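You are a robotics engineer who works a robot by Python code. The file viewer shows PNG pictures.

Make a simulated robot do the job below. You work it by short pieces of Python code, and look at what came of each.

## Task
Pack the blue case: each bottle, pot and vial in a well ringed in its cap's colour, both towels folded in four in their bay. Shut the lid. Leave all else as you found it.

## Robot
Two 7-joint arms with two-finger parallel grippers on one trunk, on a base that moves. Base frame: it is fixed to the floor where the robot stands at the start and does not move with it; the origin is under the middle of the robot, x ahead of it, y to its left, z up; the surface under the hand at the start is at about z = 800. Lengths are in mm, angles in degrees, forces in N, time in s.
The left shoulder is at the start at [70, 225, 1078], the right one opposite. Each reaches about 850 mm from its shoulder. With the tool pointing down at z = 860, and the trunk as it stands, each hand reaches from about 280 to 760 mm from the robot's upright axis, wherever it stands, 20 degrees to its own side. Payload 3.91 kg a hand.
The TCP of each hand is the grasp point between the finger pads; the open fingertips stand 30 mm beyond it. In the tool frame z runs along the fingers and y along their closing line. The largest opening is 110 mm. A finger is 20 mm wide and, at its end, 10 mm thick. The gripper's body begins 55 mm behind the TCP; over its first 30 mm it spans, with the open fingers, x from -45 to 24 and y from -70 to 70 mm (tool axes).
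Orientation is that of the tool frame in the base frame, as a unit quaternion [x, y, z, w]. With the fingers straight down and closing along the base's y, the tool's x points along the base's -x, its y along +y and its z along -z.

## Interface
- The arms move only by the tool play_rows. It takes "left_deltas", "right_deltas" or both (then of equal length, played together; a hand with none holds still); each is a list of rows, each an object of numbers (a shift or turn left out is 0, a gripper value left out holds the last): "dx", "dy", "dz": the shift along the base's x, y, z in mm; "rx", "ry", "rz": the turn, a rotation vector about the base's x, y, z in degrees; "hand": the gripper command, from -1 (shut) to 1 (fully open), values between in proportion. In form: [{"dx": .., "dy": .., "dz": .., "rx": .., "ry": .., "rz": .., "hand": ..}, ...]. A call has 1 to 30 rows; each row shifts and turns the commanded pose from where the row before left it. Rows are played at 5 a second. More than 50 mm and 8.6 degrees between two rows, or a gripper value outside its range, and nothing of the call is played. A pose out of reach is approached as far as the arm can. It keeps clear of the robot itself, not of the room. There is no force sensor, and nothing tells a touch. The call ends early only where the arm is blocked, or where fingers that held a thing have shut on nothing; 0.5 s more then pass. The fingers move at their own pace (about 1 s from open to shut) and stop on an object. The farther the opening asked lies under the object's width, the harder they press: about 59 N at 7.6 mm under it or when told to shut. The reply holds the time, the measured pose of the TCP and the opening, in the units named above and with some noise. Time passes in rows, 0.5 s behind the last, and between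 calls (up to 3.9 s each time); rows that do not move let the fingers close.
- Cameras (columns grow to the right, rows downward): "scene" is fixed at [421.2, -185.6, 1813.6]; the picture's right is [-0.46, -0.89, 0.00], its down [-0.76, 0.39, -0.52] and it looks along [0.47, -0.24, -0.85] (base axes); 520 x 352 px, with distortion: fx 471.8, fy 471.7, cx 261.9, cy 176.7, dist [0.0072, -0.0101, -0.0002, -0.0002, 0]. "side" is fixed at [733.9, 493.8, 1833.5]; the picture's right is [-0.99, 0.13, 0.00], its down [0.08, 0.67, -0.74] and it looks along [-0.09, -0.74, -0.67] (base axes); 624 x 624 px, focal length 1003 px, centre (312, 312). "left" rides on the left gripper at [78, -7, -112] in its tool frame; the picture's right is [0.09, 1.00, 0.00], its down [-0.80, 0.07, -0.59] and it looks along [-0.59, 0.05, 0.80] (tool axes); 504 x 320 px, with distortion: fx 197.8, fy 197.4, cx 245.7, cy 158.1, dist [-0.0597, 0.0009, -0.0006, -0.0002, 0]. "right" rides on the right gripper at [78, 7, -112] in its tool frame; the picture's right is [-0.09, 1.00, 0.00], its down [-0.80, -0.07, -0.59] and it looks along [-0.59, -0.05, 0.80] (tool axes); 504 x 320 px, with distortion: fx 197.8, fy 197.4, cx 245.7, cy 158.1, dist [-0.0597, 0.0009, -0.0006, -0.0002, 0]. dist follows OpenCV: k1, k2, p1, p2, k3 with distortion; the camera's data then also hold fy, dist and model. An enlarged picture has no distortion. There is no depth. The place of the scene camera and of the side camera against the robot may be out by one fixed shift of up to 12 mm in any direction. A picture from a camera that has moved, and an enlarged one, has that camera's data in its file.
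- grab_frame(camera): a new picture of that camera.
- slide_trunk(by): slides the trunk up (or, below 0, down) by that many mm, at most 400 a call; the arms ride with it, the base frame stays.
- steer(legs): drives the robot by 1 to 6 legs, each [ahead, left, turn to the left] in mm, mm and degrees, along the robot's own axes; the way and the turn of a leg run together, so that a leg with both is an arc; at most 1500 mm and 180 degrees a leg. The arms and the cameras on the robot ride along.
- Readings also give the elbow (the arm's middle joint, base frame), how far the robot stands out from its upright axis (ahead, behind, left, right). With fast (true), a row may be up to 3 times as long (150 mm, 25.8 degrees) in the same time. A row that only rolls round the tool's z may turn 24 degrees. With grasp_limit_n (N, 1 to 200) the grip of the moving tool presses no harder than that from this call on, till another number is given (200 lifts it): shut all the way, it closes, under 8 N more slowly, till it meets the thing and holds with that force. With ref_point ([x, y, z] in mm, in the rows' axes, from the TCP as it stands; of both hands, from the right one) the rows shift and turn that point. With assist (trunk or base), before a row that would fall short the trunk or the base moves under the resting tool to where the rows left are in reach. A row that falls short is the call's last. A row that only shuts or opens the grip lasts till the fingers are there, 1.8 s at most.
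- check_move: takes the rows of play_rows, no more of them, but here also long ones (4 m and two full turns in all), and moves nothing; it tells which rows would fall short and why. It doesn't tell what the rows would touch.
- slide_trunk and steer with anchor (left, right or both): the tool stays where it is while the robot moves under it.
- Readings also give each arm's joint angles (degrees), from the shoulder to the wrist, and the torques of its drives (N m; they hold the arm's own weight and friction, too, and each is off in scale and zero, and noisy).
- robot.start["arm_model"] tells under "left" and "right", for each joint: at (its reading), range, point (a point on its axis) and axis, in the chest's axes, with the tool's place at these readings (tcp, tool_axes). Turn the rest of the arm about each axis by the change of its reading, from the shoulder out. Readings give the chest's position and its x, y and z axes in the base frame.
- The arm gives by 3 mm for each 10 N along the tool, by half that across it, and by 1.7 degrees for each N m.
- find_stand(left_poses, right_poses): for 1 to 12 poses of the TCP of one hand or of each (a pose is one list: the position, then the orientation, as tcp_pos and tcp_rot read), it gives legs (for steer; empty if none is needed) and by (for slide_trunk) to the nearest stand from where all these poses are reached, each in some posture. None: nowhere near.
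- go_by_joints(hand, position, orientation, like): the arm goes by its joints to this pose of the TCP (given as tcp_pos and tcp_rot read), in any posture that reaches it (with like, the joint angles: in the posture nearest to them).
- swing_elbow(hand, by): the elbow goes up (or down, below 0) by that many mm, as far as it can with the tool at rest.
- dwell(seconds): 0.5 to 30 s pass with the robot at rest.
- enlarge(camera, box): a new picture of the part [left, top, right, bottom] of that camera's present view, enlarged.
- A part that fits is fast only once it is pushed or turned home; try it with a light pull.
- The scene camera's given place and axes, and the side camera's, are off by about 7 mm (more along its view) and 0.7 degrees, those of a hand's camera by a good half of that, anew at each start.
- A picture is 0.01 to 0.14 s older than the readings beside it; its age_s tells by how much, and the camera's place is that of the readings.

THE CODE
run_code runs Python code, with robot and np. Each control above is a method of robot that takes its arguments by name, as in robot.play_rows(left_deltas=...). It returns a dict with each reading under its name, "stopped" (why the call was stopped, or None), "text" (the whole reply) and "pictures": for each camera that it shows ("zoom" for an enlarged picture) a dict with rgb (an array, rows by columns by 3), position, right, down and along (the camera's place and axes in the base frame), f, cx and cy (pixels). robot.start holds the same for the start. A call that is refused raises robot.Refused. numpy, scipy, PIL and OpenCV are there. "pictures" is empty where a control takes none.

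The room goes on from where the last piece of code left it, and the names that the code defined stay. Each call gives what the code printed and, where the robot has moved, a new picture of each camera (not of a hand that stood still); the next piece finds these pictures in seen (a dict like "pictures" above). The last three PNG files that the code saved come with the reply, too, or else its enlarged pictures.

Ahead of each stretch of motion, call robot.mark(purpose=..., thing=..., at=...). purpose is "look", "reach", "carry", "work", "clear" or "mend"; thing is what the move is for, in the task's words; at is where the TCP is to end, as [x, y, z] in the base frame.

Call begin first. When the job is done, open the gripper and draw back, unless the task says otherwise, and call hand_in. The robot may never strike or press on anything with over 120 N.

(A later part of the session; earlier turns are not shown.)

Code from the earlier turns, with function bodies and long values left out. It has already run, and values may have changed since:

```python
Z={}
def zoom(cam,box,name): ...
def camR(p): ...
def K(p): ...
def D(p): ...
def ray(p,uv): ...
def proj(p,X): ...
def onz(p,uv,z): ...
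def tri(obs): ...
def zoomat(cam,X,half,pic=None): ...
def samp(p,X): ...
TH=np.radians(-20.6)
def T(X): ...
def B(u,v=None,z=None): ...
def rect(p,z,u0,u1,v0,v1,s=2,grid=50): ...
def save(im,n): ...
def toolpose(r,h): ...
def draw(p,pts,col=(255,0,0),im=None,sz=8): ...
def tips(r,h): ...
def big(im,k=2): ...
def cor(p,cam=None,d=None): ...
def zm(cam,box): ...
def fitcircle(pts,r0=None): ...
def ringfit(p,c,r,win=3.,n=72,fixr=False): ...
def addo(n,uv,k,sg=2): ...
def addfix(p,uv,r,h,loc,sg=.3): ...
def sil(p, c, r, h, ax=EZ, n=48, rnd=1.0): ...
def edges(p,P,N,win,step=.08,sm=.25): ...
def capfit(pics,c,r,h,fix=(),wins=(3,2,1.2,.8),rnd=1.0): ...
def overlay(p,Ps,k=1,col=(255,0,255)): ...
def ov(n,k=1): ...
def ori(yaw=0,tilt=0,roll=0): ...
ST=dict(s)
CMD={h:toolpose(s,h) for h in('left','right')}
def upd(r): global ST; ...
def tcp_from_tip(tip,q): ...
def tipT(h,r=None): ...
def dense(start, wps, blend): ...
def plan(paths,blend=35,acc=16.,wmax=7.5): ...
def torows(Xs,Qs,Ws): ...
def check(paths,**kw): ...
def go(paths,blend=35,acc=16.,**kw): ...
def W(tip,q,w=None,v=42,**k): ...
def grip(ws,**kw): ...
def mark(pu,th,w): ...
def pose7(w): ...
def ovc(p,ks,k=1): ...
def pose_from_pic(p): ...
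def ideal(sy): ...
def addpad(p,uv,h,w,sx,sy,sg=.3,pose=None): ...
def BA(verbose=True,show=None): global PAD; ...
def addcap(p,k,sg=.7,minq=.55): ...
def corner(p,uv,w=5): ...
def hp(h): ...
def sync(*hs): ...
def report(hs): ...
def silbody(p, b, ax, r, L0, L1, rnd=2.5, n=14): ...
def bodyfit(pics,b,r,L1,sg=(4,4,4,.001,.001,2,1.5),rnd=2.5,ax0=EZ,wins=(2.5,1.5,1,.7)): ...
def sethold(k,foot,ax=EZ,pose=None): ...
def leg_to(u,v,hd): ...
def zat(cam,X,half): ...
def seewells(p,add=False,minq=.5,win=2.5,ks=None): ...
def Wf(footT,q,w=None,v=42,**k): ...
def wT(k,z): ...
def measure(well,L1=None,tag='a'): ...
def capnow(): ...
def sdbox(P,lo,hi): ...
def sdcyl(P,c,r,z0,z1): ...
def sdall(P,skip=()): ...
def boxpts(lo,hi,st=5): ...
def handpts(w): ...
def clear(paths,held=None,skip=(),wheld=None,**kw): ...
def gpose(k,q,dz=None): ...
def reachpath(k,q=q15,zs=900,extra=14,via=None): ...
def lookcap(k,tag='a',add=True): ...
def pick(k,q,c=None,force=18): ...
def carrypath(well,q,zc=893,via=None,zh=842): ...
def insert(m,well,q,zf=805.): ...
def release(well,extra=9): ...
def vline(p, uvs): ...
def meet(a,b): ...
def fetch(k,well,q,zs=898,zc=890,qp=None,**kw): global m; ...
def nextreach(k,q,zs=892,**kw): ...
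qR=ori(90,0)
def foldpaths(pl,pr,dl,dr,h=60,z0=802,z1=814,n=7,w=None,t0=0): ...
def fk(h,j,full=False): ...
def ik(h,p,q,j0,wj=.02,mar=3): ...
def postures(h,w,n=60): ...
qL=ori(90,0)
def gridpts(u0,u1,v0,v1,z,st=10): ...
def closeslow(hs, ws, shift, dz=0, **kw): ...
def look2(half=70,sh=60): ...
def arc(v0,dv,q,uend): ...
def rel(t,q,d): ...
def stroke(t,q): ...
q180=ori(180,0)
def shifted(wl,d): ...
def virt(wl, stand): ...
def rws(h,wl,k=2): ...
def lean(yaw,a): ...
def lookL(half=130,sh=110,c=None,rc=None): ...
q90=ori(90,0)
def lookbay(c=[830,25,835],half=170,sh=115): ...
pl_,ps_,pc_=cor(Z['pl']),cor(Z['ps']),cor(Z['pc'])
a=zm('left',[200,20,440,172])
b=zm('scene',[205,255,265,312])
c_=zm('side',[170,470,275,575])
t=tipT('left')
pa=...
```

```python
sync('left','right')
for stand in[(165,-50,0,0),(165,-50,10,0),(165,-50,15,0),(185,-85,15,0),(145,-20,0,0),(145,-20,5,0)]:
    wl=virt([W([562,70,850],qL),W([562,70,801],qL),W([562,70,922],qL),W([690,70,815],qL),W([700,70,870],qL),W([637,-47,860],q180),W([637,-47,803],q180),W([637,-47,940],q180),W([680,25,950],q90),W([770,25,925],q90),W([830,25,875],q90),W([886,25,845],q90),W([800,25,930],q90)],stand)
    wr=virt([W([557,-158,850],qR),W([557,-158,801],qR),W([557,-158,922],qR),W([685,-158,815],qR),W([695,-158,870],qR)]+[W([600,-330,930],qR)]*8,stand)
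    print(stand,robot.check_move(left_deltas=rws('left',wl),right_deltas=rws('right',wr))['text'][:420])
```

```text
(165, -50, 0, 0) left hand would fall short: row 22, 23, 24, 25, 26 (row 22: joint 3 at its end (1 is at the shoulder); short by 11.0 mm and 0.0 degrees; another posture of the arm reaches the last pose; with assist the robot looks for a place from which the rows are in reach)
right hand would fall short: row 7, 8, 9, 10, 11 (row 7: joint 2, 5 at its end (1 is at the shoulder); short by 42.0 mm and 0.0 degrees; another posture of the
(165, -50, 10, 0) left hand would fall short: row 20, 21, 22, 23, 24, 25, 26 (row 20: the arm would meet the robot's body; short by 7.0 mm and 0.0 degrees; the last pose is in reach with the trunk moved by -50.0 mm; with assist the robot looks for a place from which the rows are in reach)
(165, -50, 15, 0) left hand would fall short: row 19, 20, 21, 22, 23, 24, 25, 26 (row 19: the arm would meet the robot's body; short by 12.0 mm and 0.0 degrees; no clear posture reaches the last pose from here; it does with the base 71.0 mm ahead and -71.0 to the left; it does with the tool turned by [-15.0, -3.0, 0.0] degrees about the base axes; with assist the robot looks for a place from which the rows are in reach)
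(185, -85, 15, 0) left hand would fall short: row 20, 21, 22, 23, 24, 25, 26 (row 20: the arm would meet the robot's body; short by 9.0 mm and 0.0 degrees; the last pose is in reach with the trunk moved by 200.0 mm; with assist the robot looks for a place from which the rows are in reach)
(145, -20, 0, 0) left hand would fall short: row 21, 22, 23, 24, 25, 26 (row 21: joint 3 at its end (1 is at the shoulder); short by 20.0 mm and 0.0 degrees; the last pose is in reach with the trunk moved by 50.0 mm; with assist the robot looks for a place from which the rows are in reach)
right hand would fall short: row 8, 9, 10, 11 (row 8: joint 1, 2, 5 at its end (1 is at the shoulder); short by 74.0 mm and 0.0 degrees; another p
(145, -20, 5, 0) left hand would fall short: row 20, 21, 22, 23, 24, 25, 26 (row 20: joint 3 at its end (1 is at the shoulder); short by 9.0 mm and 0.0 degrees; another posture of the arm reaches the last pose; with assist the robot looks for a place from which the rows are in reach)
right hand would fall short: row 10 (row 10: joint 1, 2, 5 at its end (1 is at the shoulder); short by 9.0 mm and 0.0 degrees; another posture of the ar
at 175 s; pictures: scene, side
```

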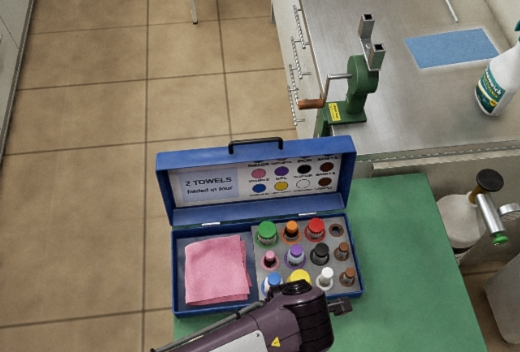

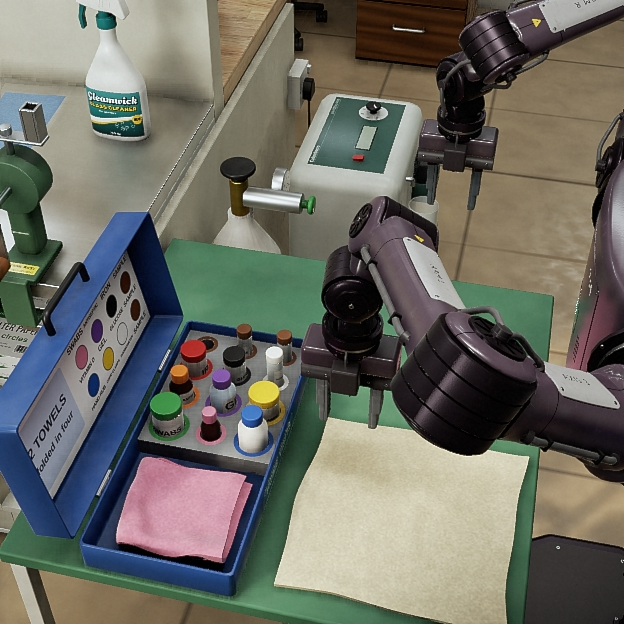

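```python
jr=np.array(ST['right_joint angles']);P,Q=fk('right',jr);off=P-CMD['right'][0]
sol={}
j=np.array([130,5,-112,112,-65,30,100.])
for nm,w in[('pre',W([557,-200,900],qR)),('hov',W([557,-158,850],qR)),('pinch',W([557,-158,801],qR)),('up',W([557,-158,922],qR)),('lay',W([690,-158,815],qR)),('park',W([600,-380,930],qR))]:
    j,e=ik('right',w['p']+off,w['q'],j,wj=.01);sol[nm]=j;print(nm,j.round(),round(e,1),T(fk('right',j,True)[2][3]).round())
for t in np.linspace(0,1,9):
    jj=jr+(sol['pre']-jr)*t;P,Q,pts=fk('right',jj,True);print(round(t,2),'tip',T(P+Q.apply([0,0,30])).round(),'dir',(T(Q.apply([0,0,1]))*100).round(),'elbow',T(pts[3]).round())
wl=[W([562,70,860],qL),W([562,70,801],qL),W([562,70,922],qL),W([690,70,815],qL),W([700,70,870],qL),W([637,-47,860],q180),W([637,-47,803],q180),W([637,-47,940],q180),W([680,25,950],q90),W([770,25,925],q90),W([830,25,875],q90),W([886,25,845],q90),W([800,25,930],q90)]
print(robot.check_move(left_deltas=rws('left',wl))['text'])
```

```text
pre [ 132.   12. -100.  123.  -65.   34.  115.] 0.0 [ 550. -485. 1274.]
hov [ 126.    1. -104.  117.  -62.   27.  118.] 0.0 [ 572. -430. 1252.]
pinch [ 121.   -2. -109.  116.  -59.   20.  118.] 0.0 [ 586. -415. 1227.]
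up [134.   5. -97. 115. -66.  38. 115.] 0.0 [ 546. -448. 1283.]
lay [ 121.   -3. -119.   94.  -58.   30.   97.] 0.0 [ 587. -411. 1225.]
park [ 148.   44. -119.  133.  -73.   38.   84.] 0.0 [ 457. -638. 1266.]
0.0 tip [ 581. -551.  918.] dir [   1.   -0. -100.] elbow [ 317. -680. 1261.]
0.12 tip [ 599. -518.  916.] dir [ 10.  27. -96.] elbow [ 298. -720. 1189.]
0.25 tip [ 620. -460.  922.] dir [ 14.  51. -85.] elbow [ 318. -741. 1117.]
0.38 tip [ 632. -384.  942.] dir [  8.  68. -73.] elbow [ 372. -740. 1067.]
0.5 tip [ 624. -303.  966.] dir [ -4.  74. -67.] elbow [ 444. -719. 1051.]
0.62 tip [ 595. -233.  980.] dir [-17.  69. -70.] elbow [ 514. -679. 1075.]
0.75 tip [ 559. -187.  970.] dir [-24.  54. -81.] elbow [ 561. -624. 1131.]
0.88 tip [ 539. -174.  938.] dir [-18.  29. -94.] elbow [ 575. -557. 1204.]
1.0 tip [ 554. -198.  902.] dir [  -0.   -0. -100.] elbow [ 550. -485. 1274.]
left hand would fall short: row 2, 5, 6 (row 2: joint 3, 5 at its end (1 is at the shoulder); short by 7.0 mm and 0.0 degrees; another posture of the arm reaches the last pose; with assist the robot looks for a place from which the rows are in reach)
at 175 s; pictures: scene, side
```

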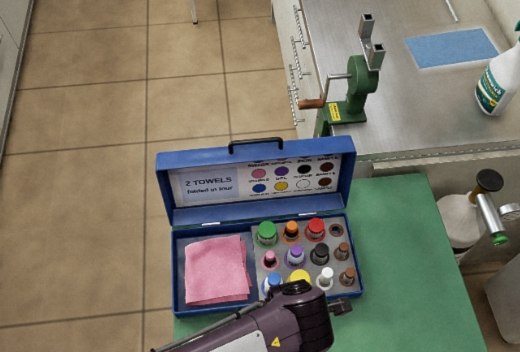

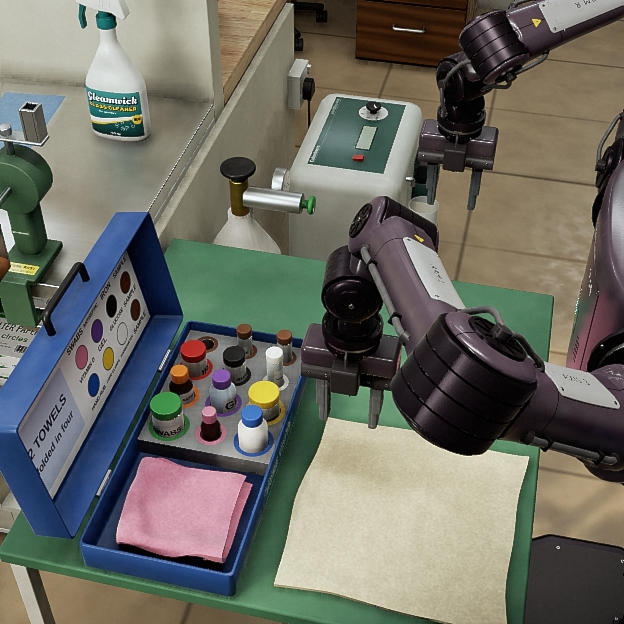

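```python
x,y,h=ST['robot x, y, heading'];cur=T([x,y,0]);hd=h-np.degrees(TH)
for dz in(40,70,100,130):
    print(dz,robot.check_move(left_deltas=rws('left',virt(wl,(cur[0],cur[1],hd,dz))))['text'][:250])
    j=sol['pre'].copy()
    for nm,w in[('pre',W([557,-175,880-dz],qR)),('pinch',W([557,-158,801-dz],qR)),('up',W([557,-158,922-dz],qR)),('lay',W([690,-158,815-dz],qR))]:
        j,e=ik('right',w['p']+off,w['q'],j,wj=.01);print('  ',nm,j.round(),round(e,1))
```

```text
40 left hand would fall short: row 6 (row 6: joint 3, 5 at its end (1 is at the shoulder); short by 51.0 mm and 0.0 degrees; another posture of the arm reaches the last pose; with assist the robot looks for a place from which the rows are in reach)
   pre [ 126.    4. -105.  120.  -61.   25.  118.] 0.0
   pinch [ 117.   -4. -113.  115.  -56.   14.  118.] 0.0
   up [ 129.    3. -100.  116.  -64.   31.  117.] 0.0
   lay [ 117.   -4. -121.   93.  -56.   25.   97.] 0.0
70 left hand would fall short: row 6 (row 6: joint 3, 5 at its end (1 is at the shoulder); short by 21.0 mm and 0.0 degrees; another posture of the arm reaches the last pose; with assist the robot looks for a place from which the rows are in reach)
   pre [ 122.    2. -108.  119.  -59.   20.  118.] 0.0
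   pinch [ 113.   -6. -117.  113.  -55.   11.  117.] 0.0
   up [ 126.    2. -103.  117.  -63.   27.  117.] 0.0
   lay [ 113.   -5. -123.   91.  -54.   23.   97.] 0.0
100 every row is in reach
   pre [ 119.    0. -112.  118.  -58.   16.  117.] 0.0
   pinch [ 109.   -8. -120.  111.  -53.    7.  116.] 0.0
   up [ 122.    0. -106.  116.  -61.   22.  118.] 0.0
   lay [ 110.   -7. -126.   89.  -52.   20.   97.] 0.0
130 every row is in reach
   pre [ 115.   -2. -115.  117.  -56.   12.  117.] 0.0
   pinch [ 105.  -10. -123.  108.  -52.    4.  115.] 0.0
   up [ 119.   -2. -109.  116.  -60.   18.  118.] 0.0
   lay [ 106.   -8. -128.   87.  -50.   18.   96.] 0.0
at 175 s; pictures: scene, side
```

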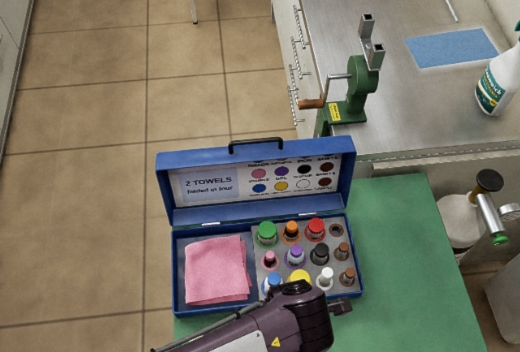

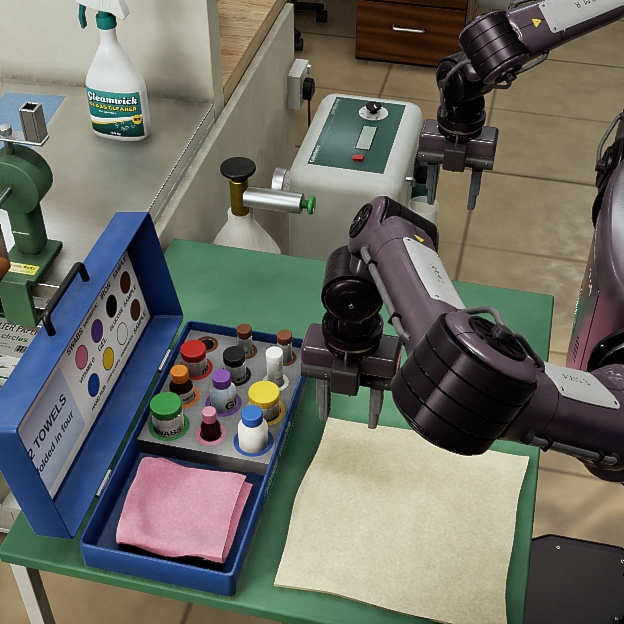

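```python
Z['t3']=zm('side',[260,380,560,624]);save(rect(cor(Z['t3']),804,400,740,-210,130,2.2),'a')
mark('reach','cream towel',W([562,70,802],qL))
r=upd(robot.slide_trunk(by=125));print(r['stopped']);sync('left','right');report(['left','right'])
pa={'left':[W([570,60,910],qL,50,b=30),W([562,70,850],qL,50)]}
r=check(pa)
if 'every row' in r['text']:
    go(pa)
    w=W([557,-165,900],qR);mark('reach','cream towel',W([557,-158,802],qR))
    r=upd(robot.go_by_joints(hand='right',position=[float(a) for a in w['p']],orientation=[float(a) for a in qR.as_quat()],like=[120.,0.,-111.,118.,-59.,17.,117.]))
    print(r['stopped'],r['time']);sync('left','right');report(['left','right'])
```

```text
None
left tip [ 651.4  -94.9 1024. ] err [0. 0. 0.] [0. 0. 0.] w 49.9 J [ 136.   34. -118.  122.  -71.   31.  -97.]
right tip [ 583.9 -553.3 1040. ] err [0. 0. 0.] [0. 0. 0.] w 50.8 J [ 10. 127.   4. 135. -71.  35.  50.]
9 rows: every row is in reach
9 rows, t 179.5
left tip [561.3  70.5 850.8] err [-0.76  0.58  0.79] [-0.15 -0.03  0.15] w 49.9 J [ 118.   78. -133.  136.  -75.   -8. -125.]
Traceback (most recent call last):
  File "code74", line 10, in <module>
    r=upd(robot.go_by_joints(hand='right',position=[float(a) for a in w['p']],orientation=[float(a) for a in qR.as_quat()],like=[120.,0.,-111.,118.,-59.,17.,117.]))
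          ~~~~~~~~~~~~~~~~~~^^^^^^^^^^^^^^^^^^^^^^^^^^^^^^^^^^^^^^^^^^^^^^^^^^^^^^^^^^^^^^^^^^^^^^^^^^^^^^^^^^^^^^^^^^^^^^^^^^^^^^^^^^^^^^^^^^^^^^^^^^^^^^^^^^^^^^^
Refused: it found no way there; nothing moved
at 180 s; pictures: scene, right, left, side, a.png
```

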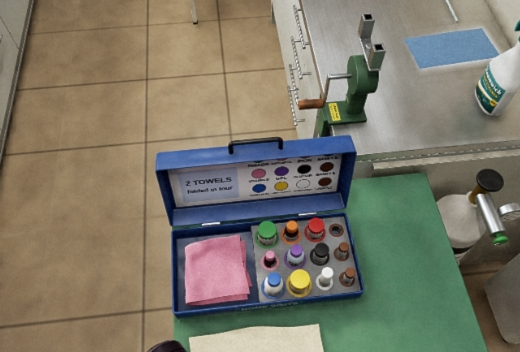

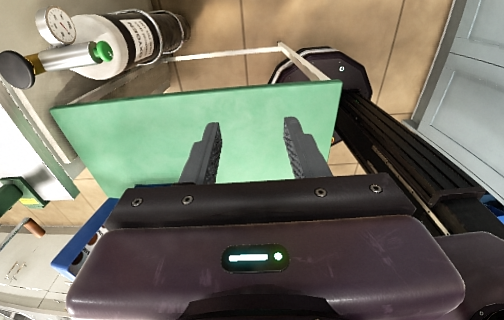

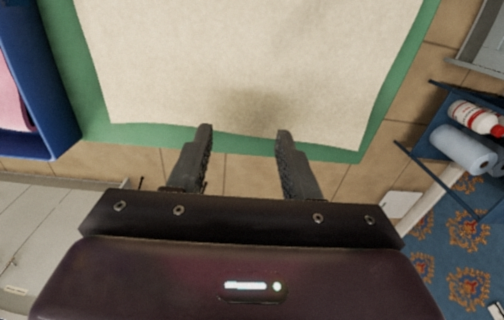

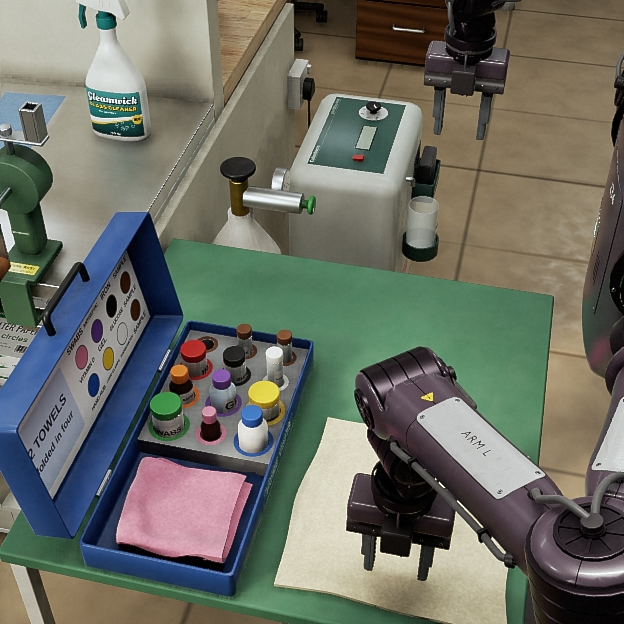

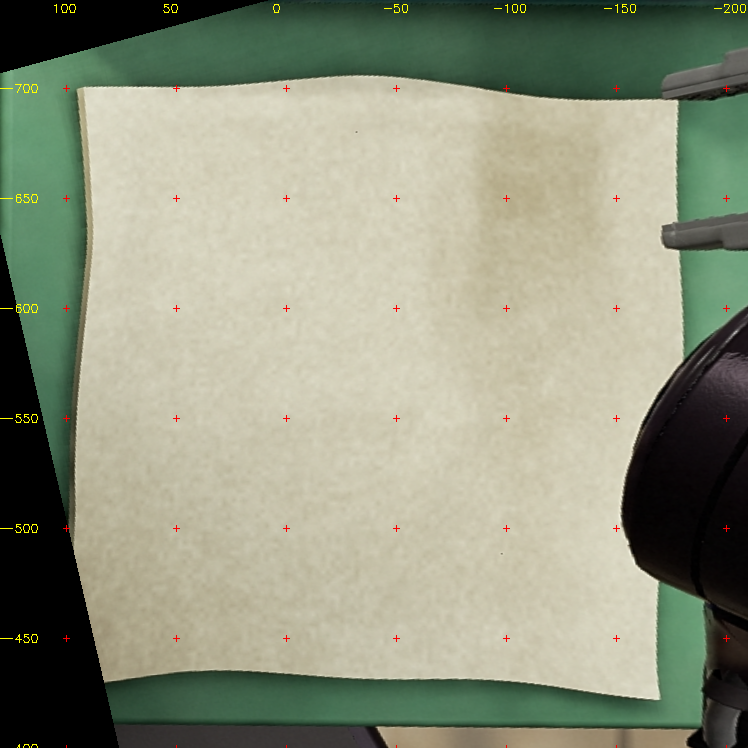

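```python
jr=np.array(ST['right_joint angles']);P,Q=fk('right',jr);off=P-CMD['right'][0]
for tip in([565,-215,940],[580,-260,980],[600,-320,1010],[620,-380,1040]):
    w=W(tip,qR);j,e=ik('right',w['p']+off,w['q'],np.array([128,12,-103,120,-66,28,112.]),wj=.01);print(tip,j.round(),round(e,1))
    try:
        r=upd(robot.go_by_joints(hand='right',position=[float(a) for a in w['p']],orientation=[float(a) for a in qR.as_quat()],like=[float(a) for a in j]))
        print(r['stopped'],r['time']);break
    except robot.Refused as e: print(e)
sync('left','right');report(['left','right'])
```

```text
[565, -215, 940] [ 122.   11. -108.  125.  -62.   19.  114.] 0.0
it found no way there; nothing moved
[580, -260, 980] [ 127.   22. -107.  129.  -66.   25.  107.] 0.0
it found no way there; nothing moved
[600, -320, 1010] [ 133.   34. -110.  131.  -70.   30.   96.] 0.0
it found no way there; nothing moved
[620, -380, 1040] [ 138.   44. -114.  129.  -78.   33.   81.] 0.0
None 185.0
left tip [562.   70.4 850.8] err [0. 0. 0.] [0. 0. 0.] w 49.9 J [ 116.   78. -131.  136.  -75.   -8. -125.]
right tip [ 618.9 -379.4 1039.3] err [0. 0. 0.] [0. 0. 0.] w 50.8 J [ 135.   46. -110.  129.  -80.   32.   81.]
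at 185 s; pictures: scene, right, side
```

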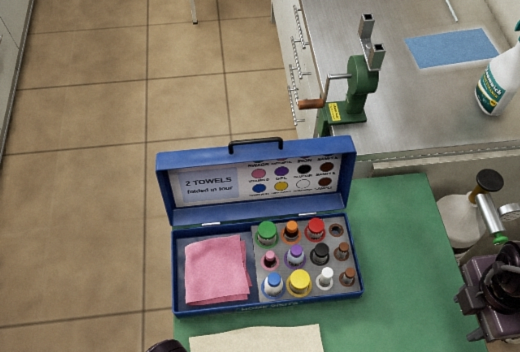

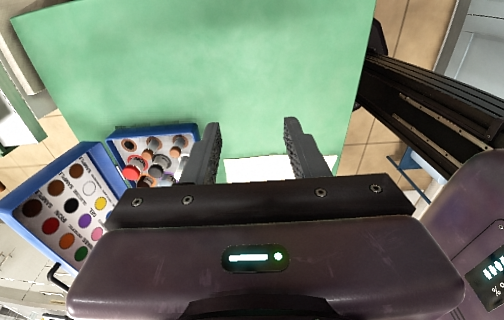

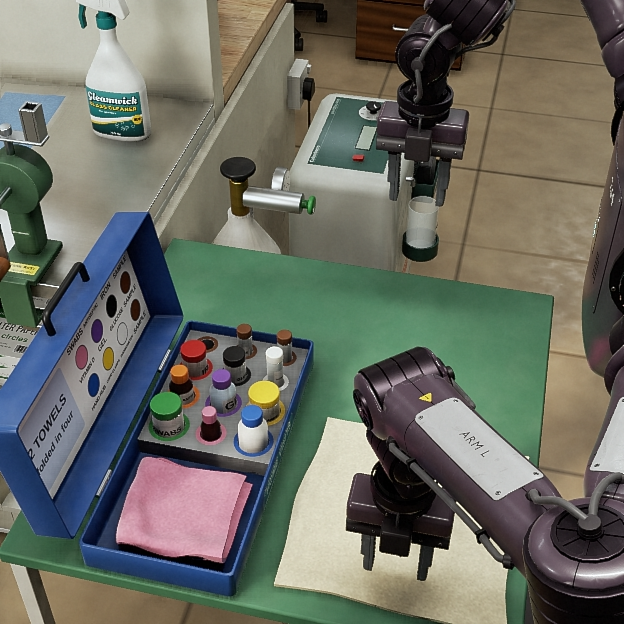

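```python
pa={'left':[W([561.5,70,845],qL,50),W([561.5,70,830],qL,50,b=5),W([561.5,70,812],qL,50,v=20,b=0),W([561.5,70,801],qL,50,v=7)],
    'right':[W([570,-200,900],qR,50,b=50),W([557.5,-158,840],qR,50,b=15),W([557.5,-158,812],qR,50,v=20,b=0),W([557.5,-158,801],qR,50,v=7)]}
ext={'left':[W([561.5,70,922],qL),W([690,70,815],qL),W([700,70,870],qL)],'right':[W([557.5,-158,922],qR),W([686,-158,815],qR),W([696,-158,870],qR)]}
r=robot.check_move(left_deltas=rws('left',pa['left']+ext['left'],4),right_deltas=rws('right',pa['right']+ext['right'],4));print(r['text'][:500])
if 'every row' in r['text']:
    mark('reach','cream towel',W([557.5,-158,802],qR));go(pa);look2(110,90)
```

```text
every row is in reach
13 rows, t 188.4
left tip [561.2  70.8 802.7] err [-0.32  0.85  1.71] [-0.13 -0.13  0.12] w 49.9 J [ 100.   76. -125.  131.  -68.  -15. -129.]
right tip [ 557.7 -157.7  803.3] err [0.06 0.45 2.32] [-0.3  -0.19  0.  ] w 47.2 J [ 104.   -8. -120.  108.  -56.    3.  113.]
at 188 s; pictures: scene, right, left, side, a.png
```

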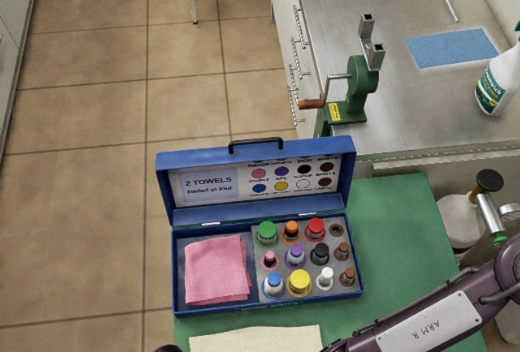

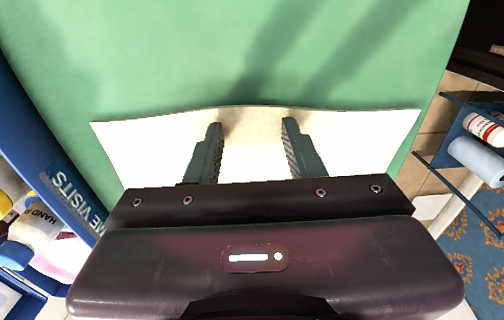

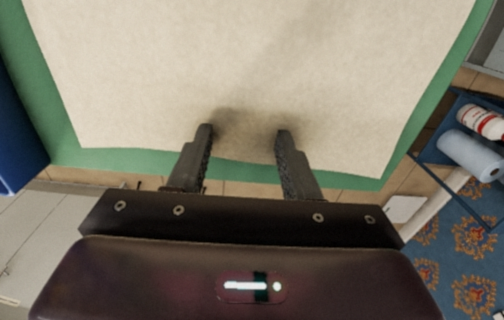

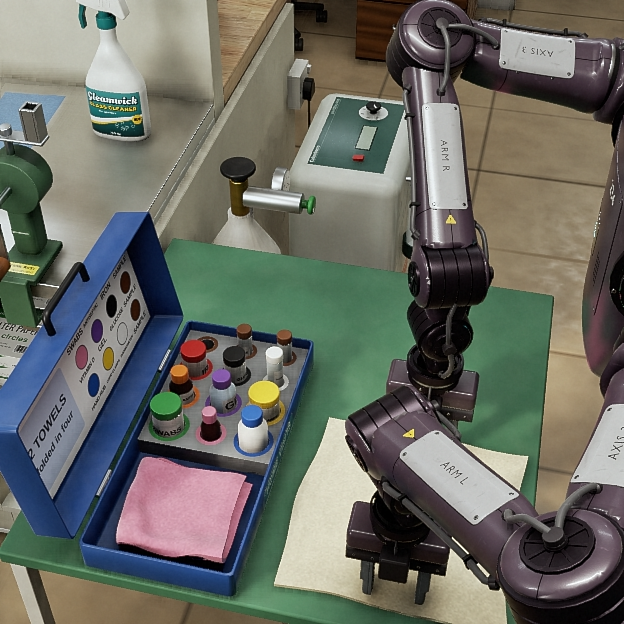

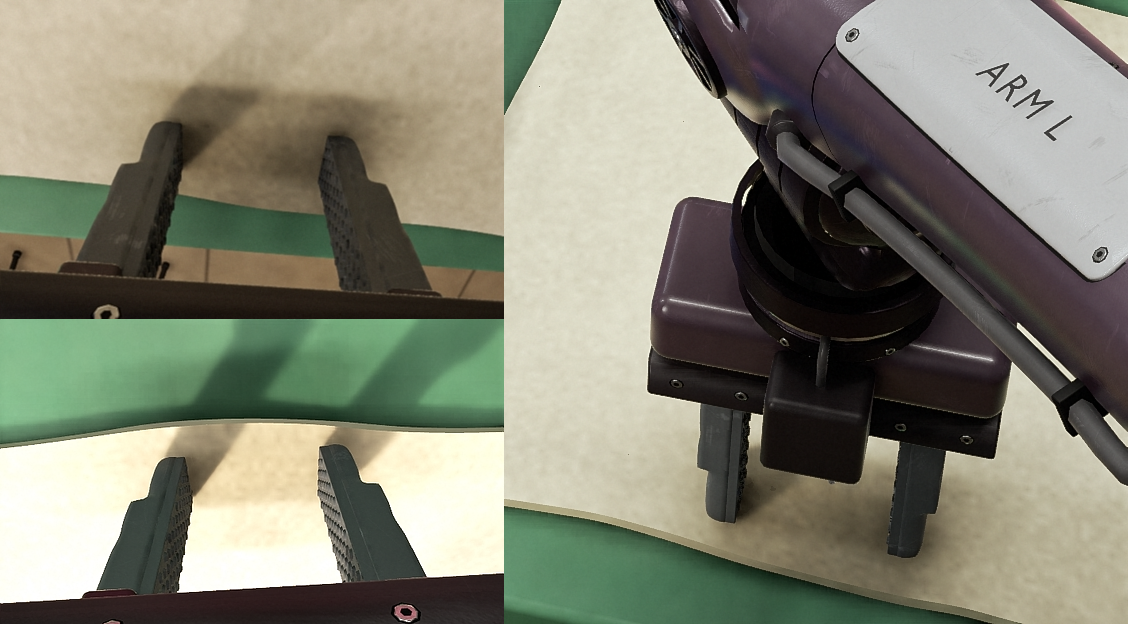

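```python
mark('work','cream towel',W([557.5,-158,922],qR))
closeslow(['left','right'],[44,38,32,26,20,14,0,0],{'left':[0,0,0],'right':[0,0,0]},grasp_limit_n=40)
if min(ST['left_gripper_width'],ST['right_gripper_width'])>3:
    go({'left':[W([561.5,71.5,922],qL,v=20)],'right':[W([557.5,-159.5,922],qR,v=20)]},acc=8)
Z['pl']=zat('left',B(561,60,870),130);Z['pr']=zat('right',B(557,-160,870),130);Z['ps']=zat('side',B(561,40,870),120)
save(np.hstack([np.vstack([Z['pl']['rgb'],Z['pr']['rgb']])[:624],Z['ps']['rgb']]),'a')
```

```text
STOPPED stopped in row 4 (right hand): the held thing left the tool; the commanded pose is now the measured one
left tip [560.9  70.4 803.6] err [-0.68  0.43  2.59] [-0.15 -0.12  0.01] w 25.9 J [ 100.   76. -125.  132.  -68.  -15. -128.]
right tip [ 557.7 -157.3  803.9] err [0.17 0.64 2.9 ] [ 0.14 -0.04  0.05] w 24.5 J [ 104.   -7. -120.  109.  -56.    3.  113.]
9 rows, t 193.6
left tip [560.8  71.4 923.9] err [-0.76 -0.1   1.88] [-0.08 -0.1   0.05] w 0.0 J [ 141.   78. -139.  141.  -84.    7. -121.]
right tip [ 558.1 -158.9  924.5] err [0.65 0.38 2.45] [0.49 0.14 0.11] w 0.0 J [ 117.    1. -106.  116.  -64.   17.  116.]
at 194 s; pictures: scene, right, left, side, a.png
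```

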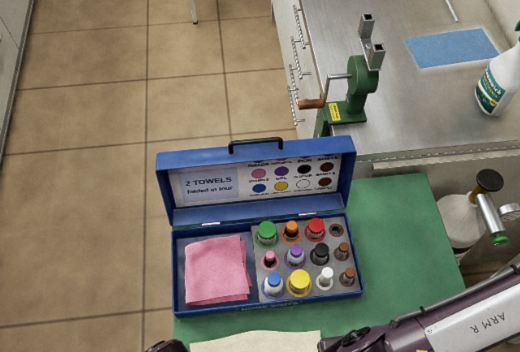

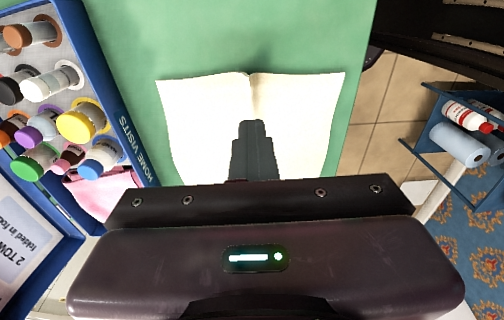

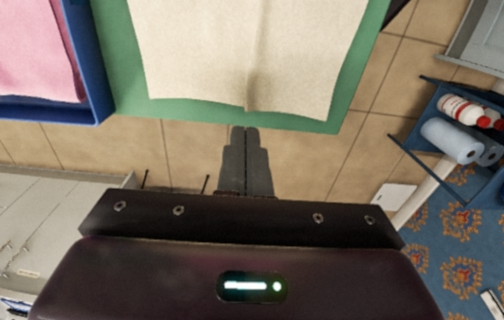

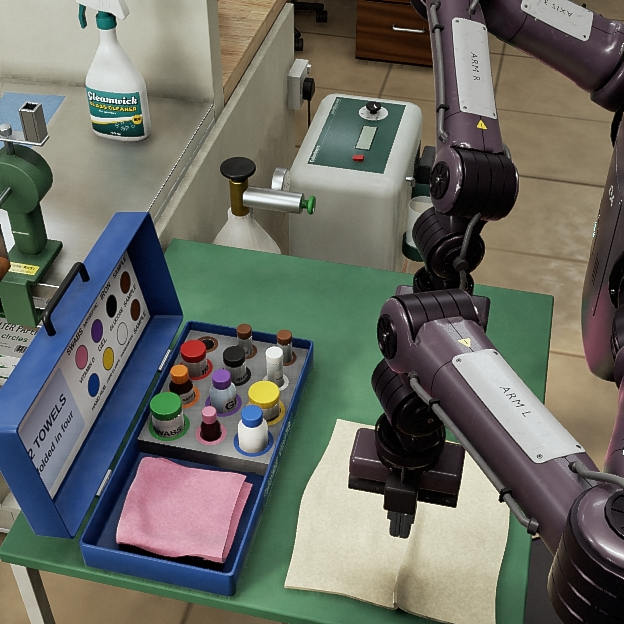

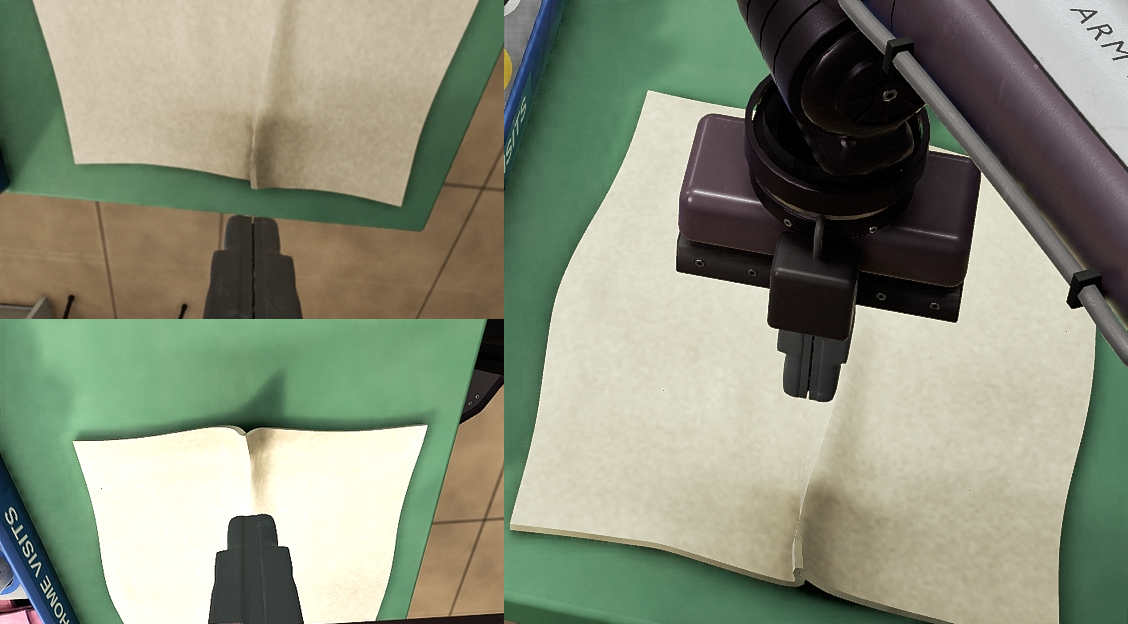

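```python
a=cor(Z['pl']);b=cor(Z['pr'])
print('L far,near,ridge',T(onz(a,(75,164),804)),T(onz(a,(401,206),804)),T(onz(a,(254,188),815)))
print('R far,near,ridge',T(onz(b,(73,441-319),804)),T(onz(b,(427,426-319),804)),T(onz(b,(246,434-319),815)))
a=cor(zm('left',[60,0,420,228]));b=cor(zm('right',[100,20,400,210]))
save(np.hstack([rect(a,804,400,740,-100,130,2),rect(b,804,400,740,-220,0,2)]),'a')
```

```text
L far,near,ridge [688.1  92.7 804. ] [440.7 102.7 804. ] [557.   94.2 815. ]
R far,near,ridge [ 681.1 -177.6  804. ] [ 433.8 -166.5  804. ] [ 558.6 -174.7  815. ]
at 194 s; pictures: a.png
```

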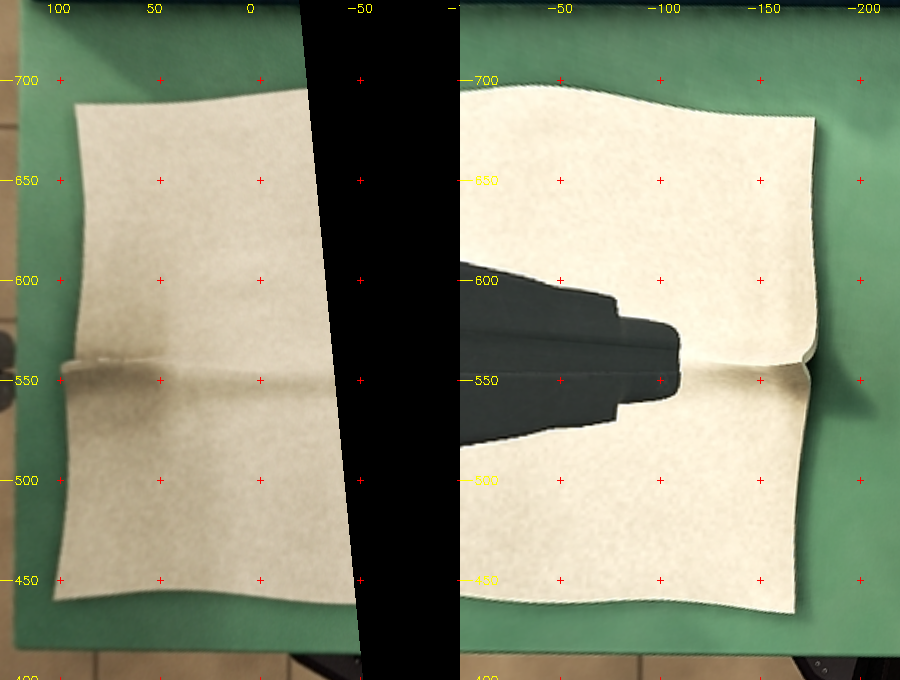

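```python
def pinch(hs,ws,dz=0):
    z={h:[0,0,0] for h in hs}
    r=closeslow(hs,ws,z,dz=dz,grasp_limit_n=40);n=0
    while r['stopped'] and n<3:
        sync(*hs);n+=1;wn=max(ST[h+'_gripper_width'] for h in hs)
        r=closeslow(hs,[w for w in ws if w<wn-2] or [0],z,dz=-2.)
    return not r['stopped'] and all(2.5<ST[h+'_gripper_width']<14 for h in hs)
sync('left','right')
mark('mend','cream towel',W([556,-158,802],qR))
go({'left':[W([561,70,835],qL,38,v=30,b=0),W([561,70,812],qL,38,v=16,b=0),W([561,70,801.3],qL,38,v=7)],'right':[W([556,-158,835],qR,38,v=30,b=0),W([556,-158,812],qR,38,v=16,b=0),W([556,-158,801.3],qR,38,v=7)]})
ok=pinch(['left','right'],[31,25,19,13,0,0]);print(ok)
look2(110,90)
```

```text
8 rows, t 195.7
left tip [561.5  70.3 802.9] err [0.41 0.45 1.62] [-0.2  -0.09 -0.03] w 37.4 J [  99.   76. -124.  131.  -69.  -15. -129.]
right tip [ 555.6 -158.1  803.3] err [-0.47  0.05  2.02] [-0.21 -0.13  0.07] w 37.4 J [ 103.   -7. -120.  109.  -56.    3.  113.]
STOPPED stopped in row 1 (left hand): the held thing left the tool; the commanded pose is now the measured one
left tip [561.5  70.1 803.7] err [0.45 0.21 2.42] [-0.19 -0.14 -0.07] w 30.8 J [  99.   77. -124.  132.  -69.  -15. -129.]
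right tip [ 555.8 -157.9  803.6] err [-0.24  0.24  2.29] [-0.31 -0.14  0.05] w 29.9 J [ 103.   -7. -120.  109.  -56.    3.  113.]
STOPPED stopped in row 3 (left hand): the held thing left the tool; the commanded pose is now the measured one
left tip [560.4  69.6 803.6] err [-1.01 -0.44  1.86] [-0.12  0.16 -0.14] w 13.5 J [  99.   77. -124.  132.  -69.  -15. -129.]
right tip [ 556.3 -157.5  803.6] err [0.47 0.45 2.05] [-0.11 -0.   -0.06] w 12.8 J [ 103.   -8. -120.  108.  -56.    3.  113.]
left tip [559.8  69.5 802.9] err [-0.57 -0.08  1.37] [-0.04  0.18 -0.07] w 4.5 J [  99.   76. -124.  131.  -69.  -15. -129.]
right tip [ 556.4 -157.3  803.2] err [0.07 0.25 1.59] [-0.01 -0.07 -0.03] w 5.0 J [ 103.   -8. -120.  108.  -56.    3.  113.]
True
at 202 s; pictures: scene, right, left, side, a.png
```

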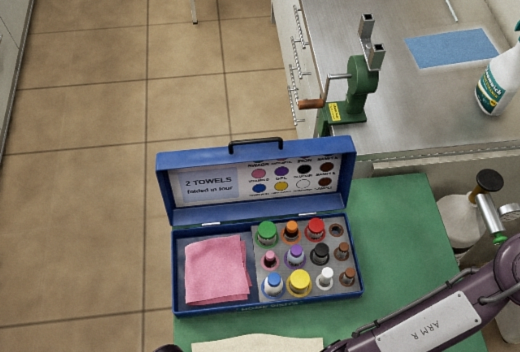

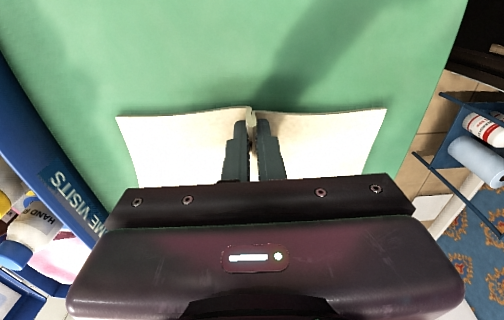

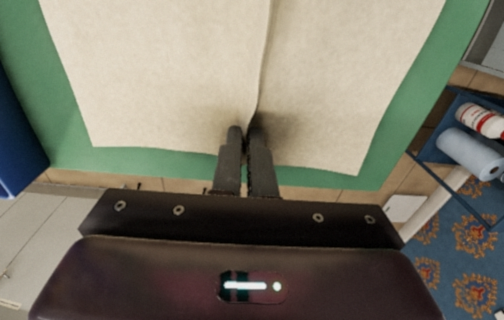

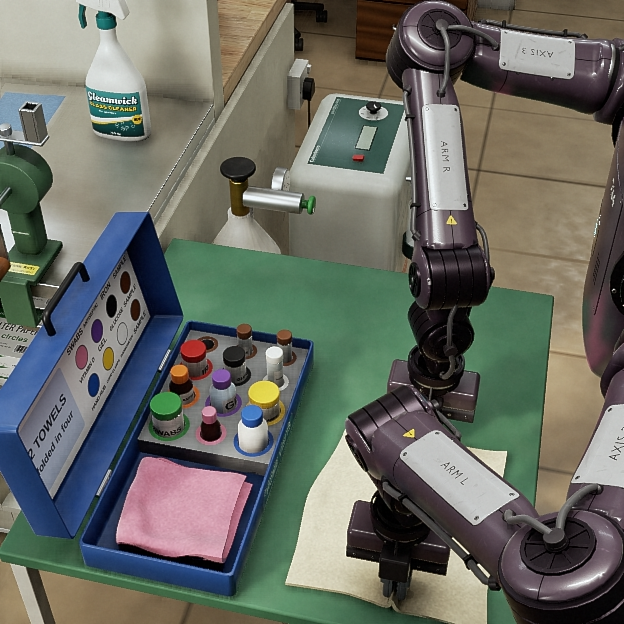

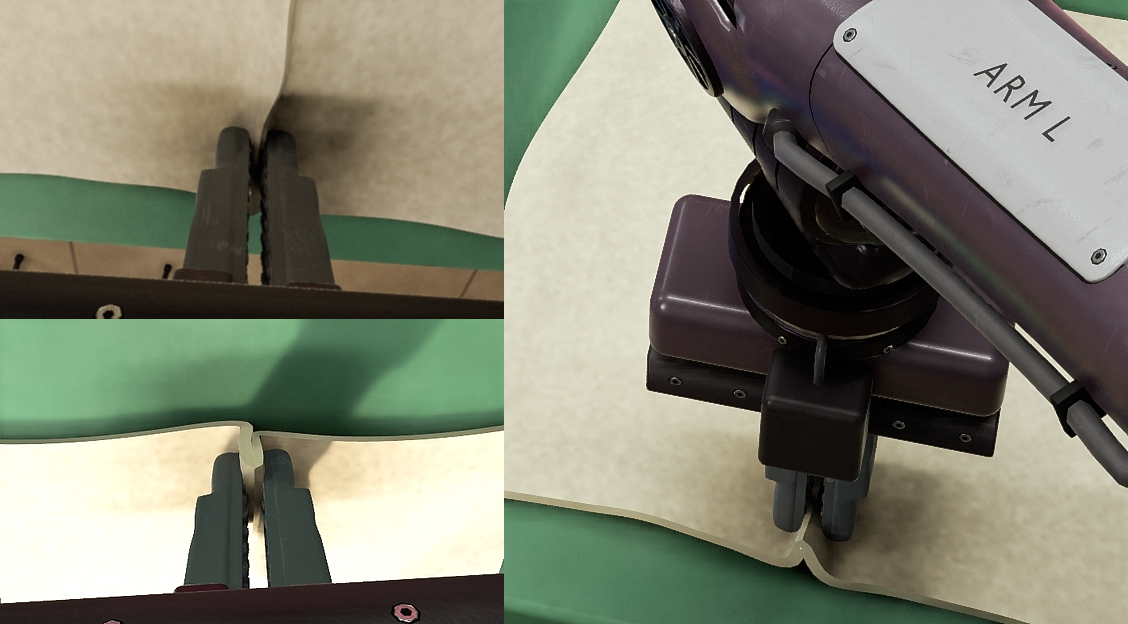

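```python
a=cor(seen['left'],'left');b=cor(seen['right'],'right')
print('L',T(onz(a,[(92,147),(358,175)],804)).tolist(),'R',T(onz(b,[(116,116),(386,110)],804)).tolist())
mark('work','cream towel',W([685,-158,815],qR))
go({'left':[W([561,71,920],qL,v=20)],'right':[W([556.5,-159,920],qR,v=20)]},acc=8)
def lookhang(u=561,z=865):
    Z['pl']=zat('left',B(u,60,z),130);Z['pr']=zat('right',B(u,-160,z),130);Z['ps']=zat('side',B(u,40,z),120)
    save(np.hstack([np.vstack([Z['pl']['rgb'],Z['pr']['rgb']])[:624],Z['ps']['rgb']]),'a')
lookhang()
```

```text
L [[688.9942885696363, 88.77813880334541, 804.0], [449.6574659676951, 99.98645820371391, 804.0]] R [[665.2021560022015, -180.6127581459331, 804.0], [449.677286299483, -167.70757866345986, 804.0]]
9 rows, t 204.1
left tip [561.7  71.6 919.3] err [ 0.65  0.61 -0.74] [-0.02 -0.07  0.16] w 4.1 J [ 138.   79. -136.  141.  -84.    6. -121.]
right tip [ 557.1 -158.1  919.5] err [ 0.49  0.84 -0.5 ] [ 0.05 -0.17 -0.04] w 4.9 J [ 116.    0. -106.  116.  -64.   16.  116.]
at 205 s; pictures: scene, right, left, side, a.png
```

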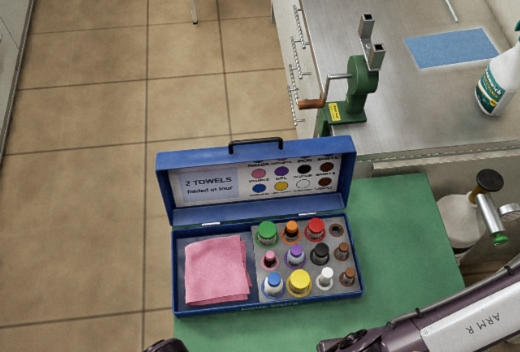

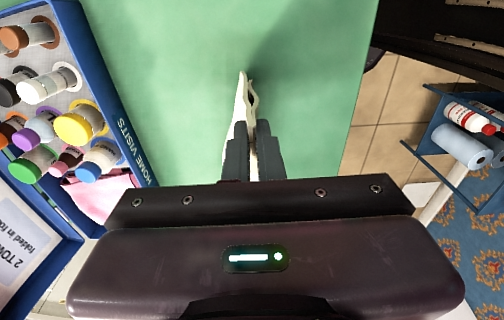

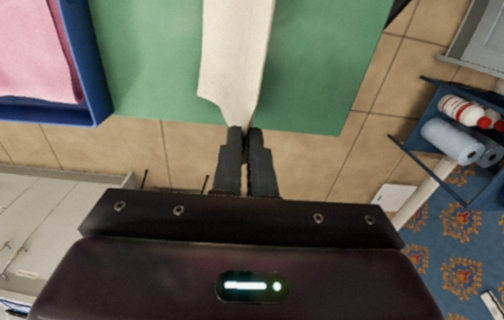

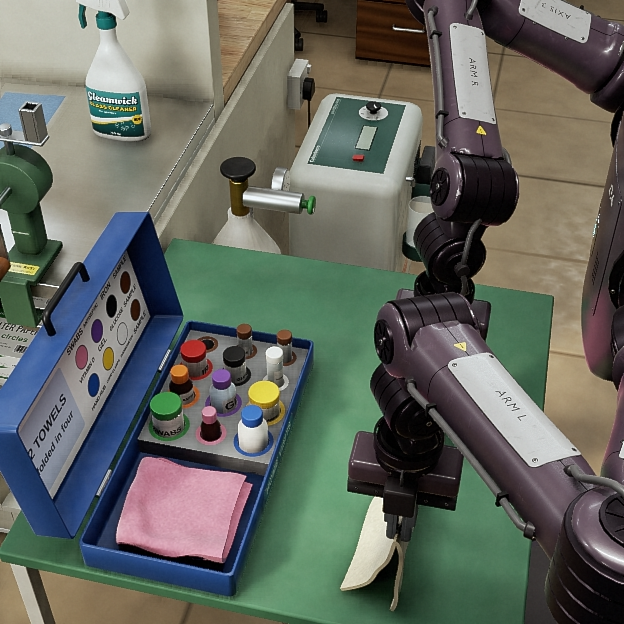

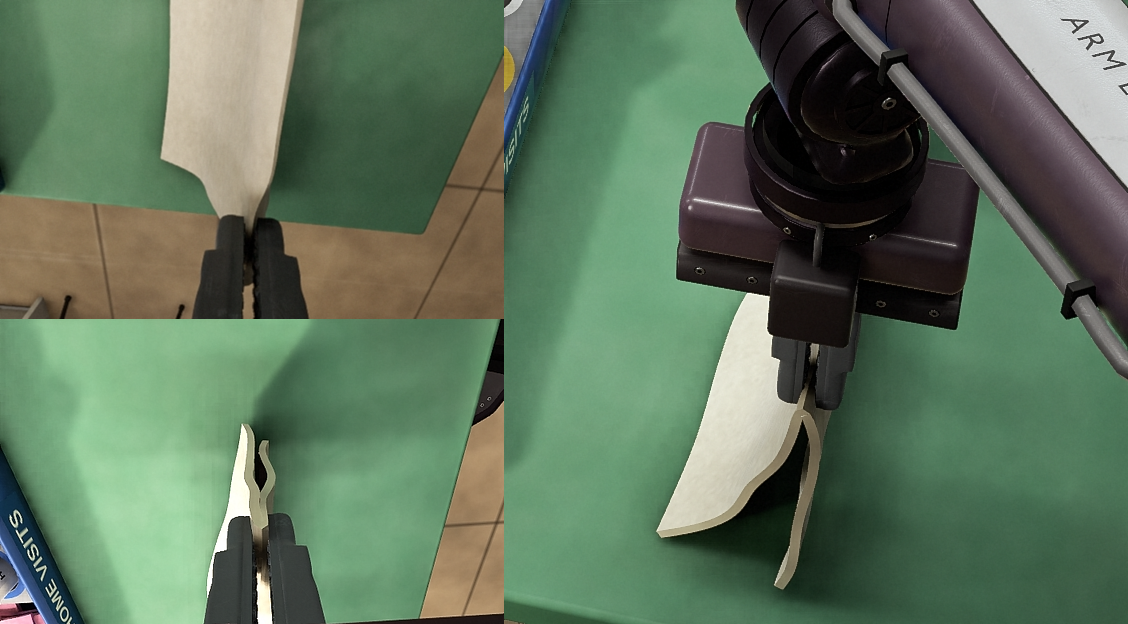

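```python
sync('left','right')
pa={'left':[W([565,71,940],qL,v=10)],'right':[W([560,-159,940],qR,v=10)]}
r=check(pa)
if 'every row' in r['text']: go(pa)
else:
    upd(robot.slide_trunk(by=22));sync('left','right')
lookhang()
```

```text
3 rows: every row is in reach
3 rows, t 207.7
left tip [565.1  70.2 939.9] err [ 0.   -0.83 -0.05] [-0.03 -0.1   0.18] w 4.1 J [ 146.   76. -140.  141.  -84.   11. -120.]
right tip [ 559.6 -158.7  939.8] err [-0.37  0.3  -0.23] [-0.02 -0.04 -0.02] w 4.9 J [ 118.    1. -104.  116.  -66.   19.  116.]
at 208 s; pictures: scene, right, left, side, a.png
```

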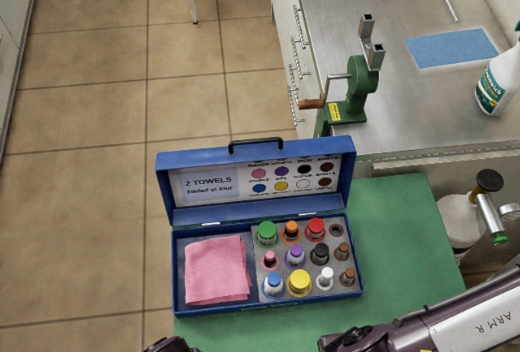

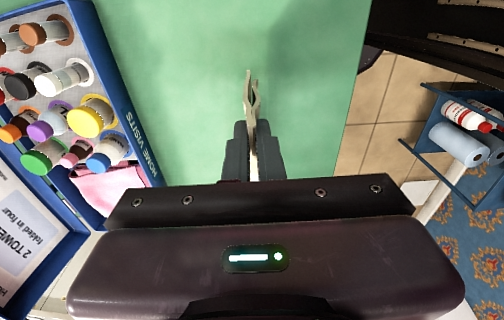

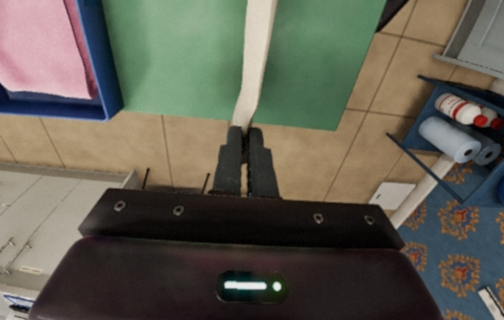

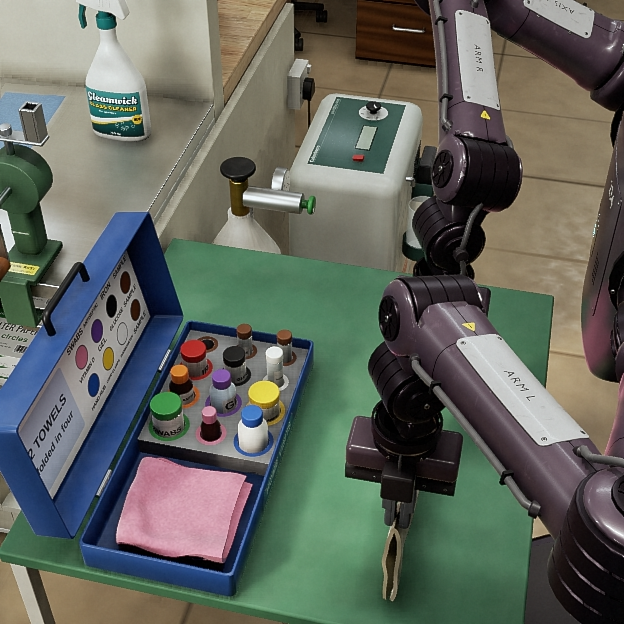

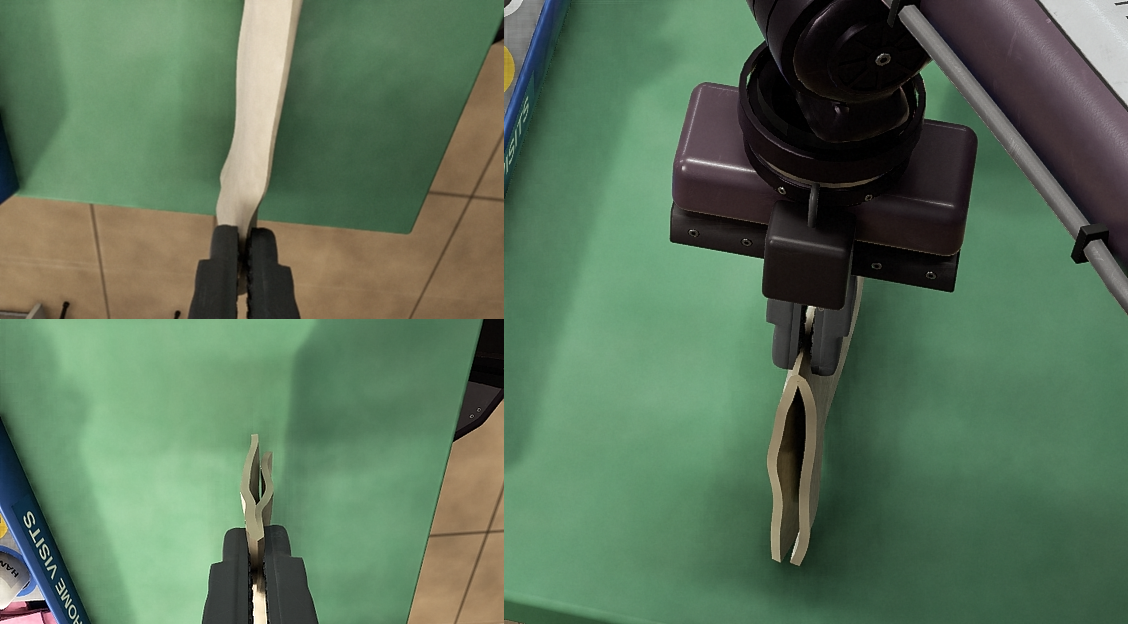

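```python
sync('left','right')
def lay(du,v,q): return [W([570+du,v,929],q,v=10,b=6),W([592+du,v,916],q,v=12,b=12),W([618+du,v,893],q,v=16,b=20),W([662+du,v,842],q,v=16,b=15),W([690+du,v,815],q,v=12)]
pa={'left':lay(0,68,qL),'right':lay(-3,-161,qR)}
r=check(pa)
if 'every row' in r['text']: go(pa,acc=8)
lookhang(645,815)
```

```text
14 rows: every row is in reach
15 rows, t 213.2
left tip [689.8  67.3 815.6] err [-0.18 -0.68  0.56] [-0.1  -0.02 -0.38] w 4.1 J [ 105.   57. -127.  109.  -65.    0. -131.]
right tip [ 687.7 -161.8  814.9] err [ 0.66 -0.82 -0.12] [-0.01  0.02 -0.05] w 4.9 J [ 104.   -5. -124.   89.  -55.   15.   94.]
at 213 s; pictures: scene, right, left, side, a.png
```

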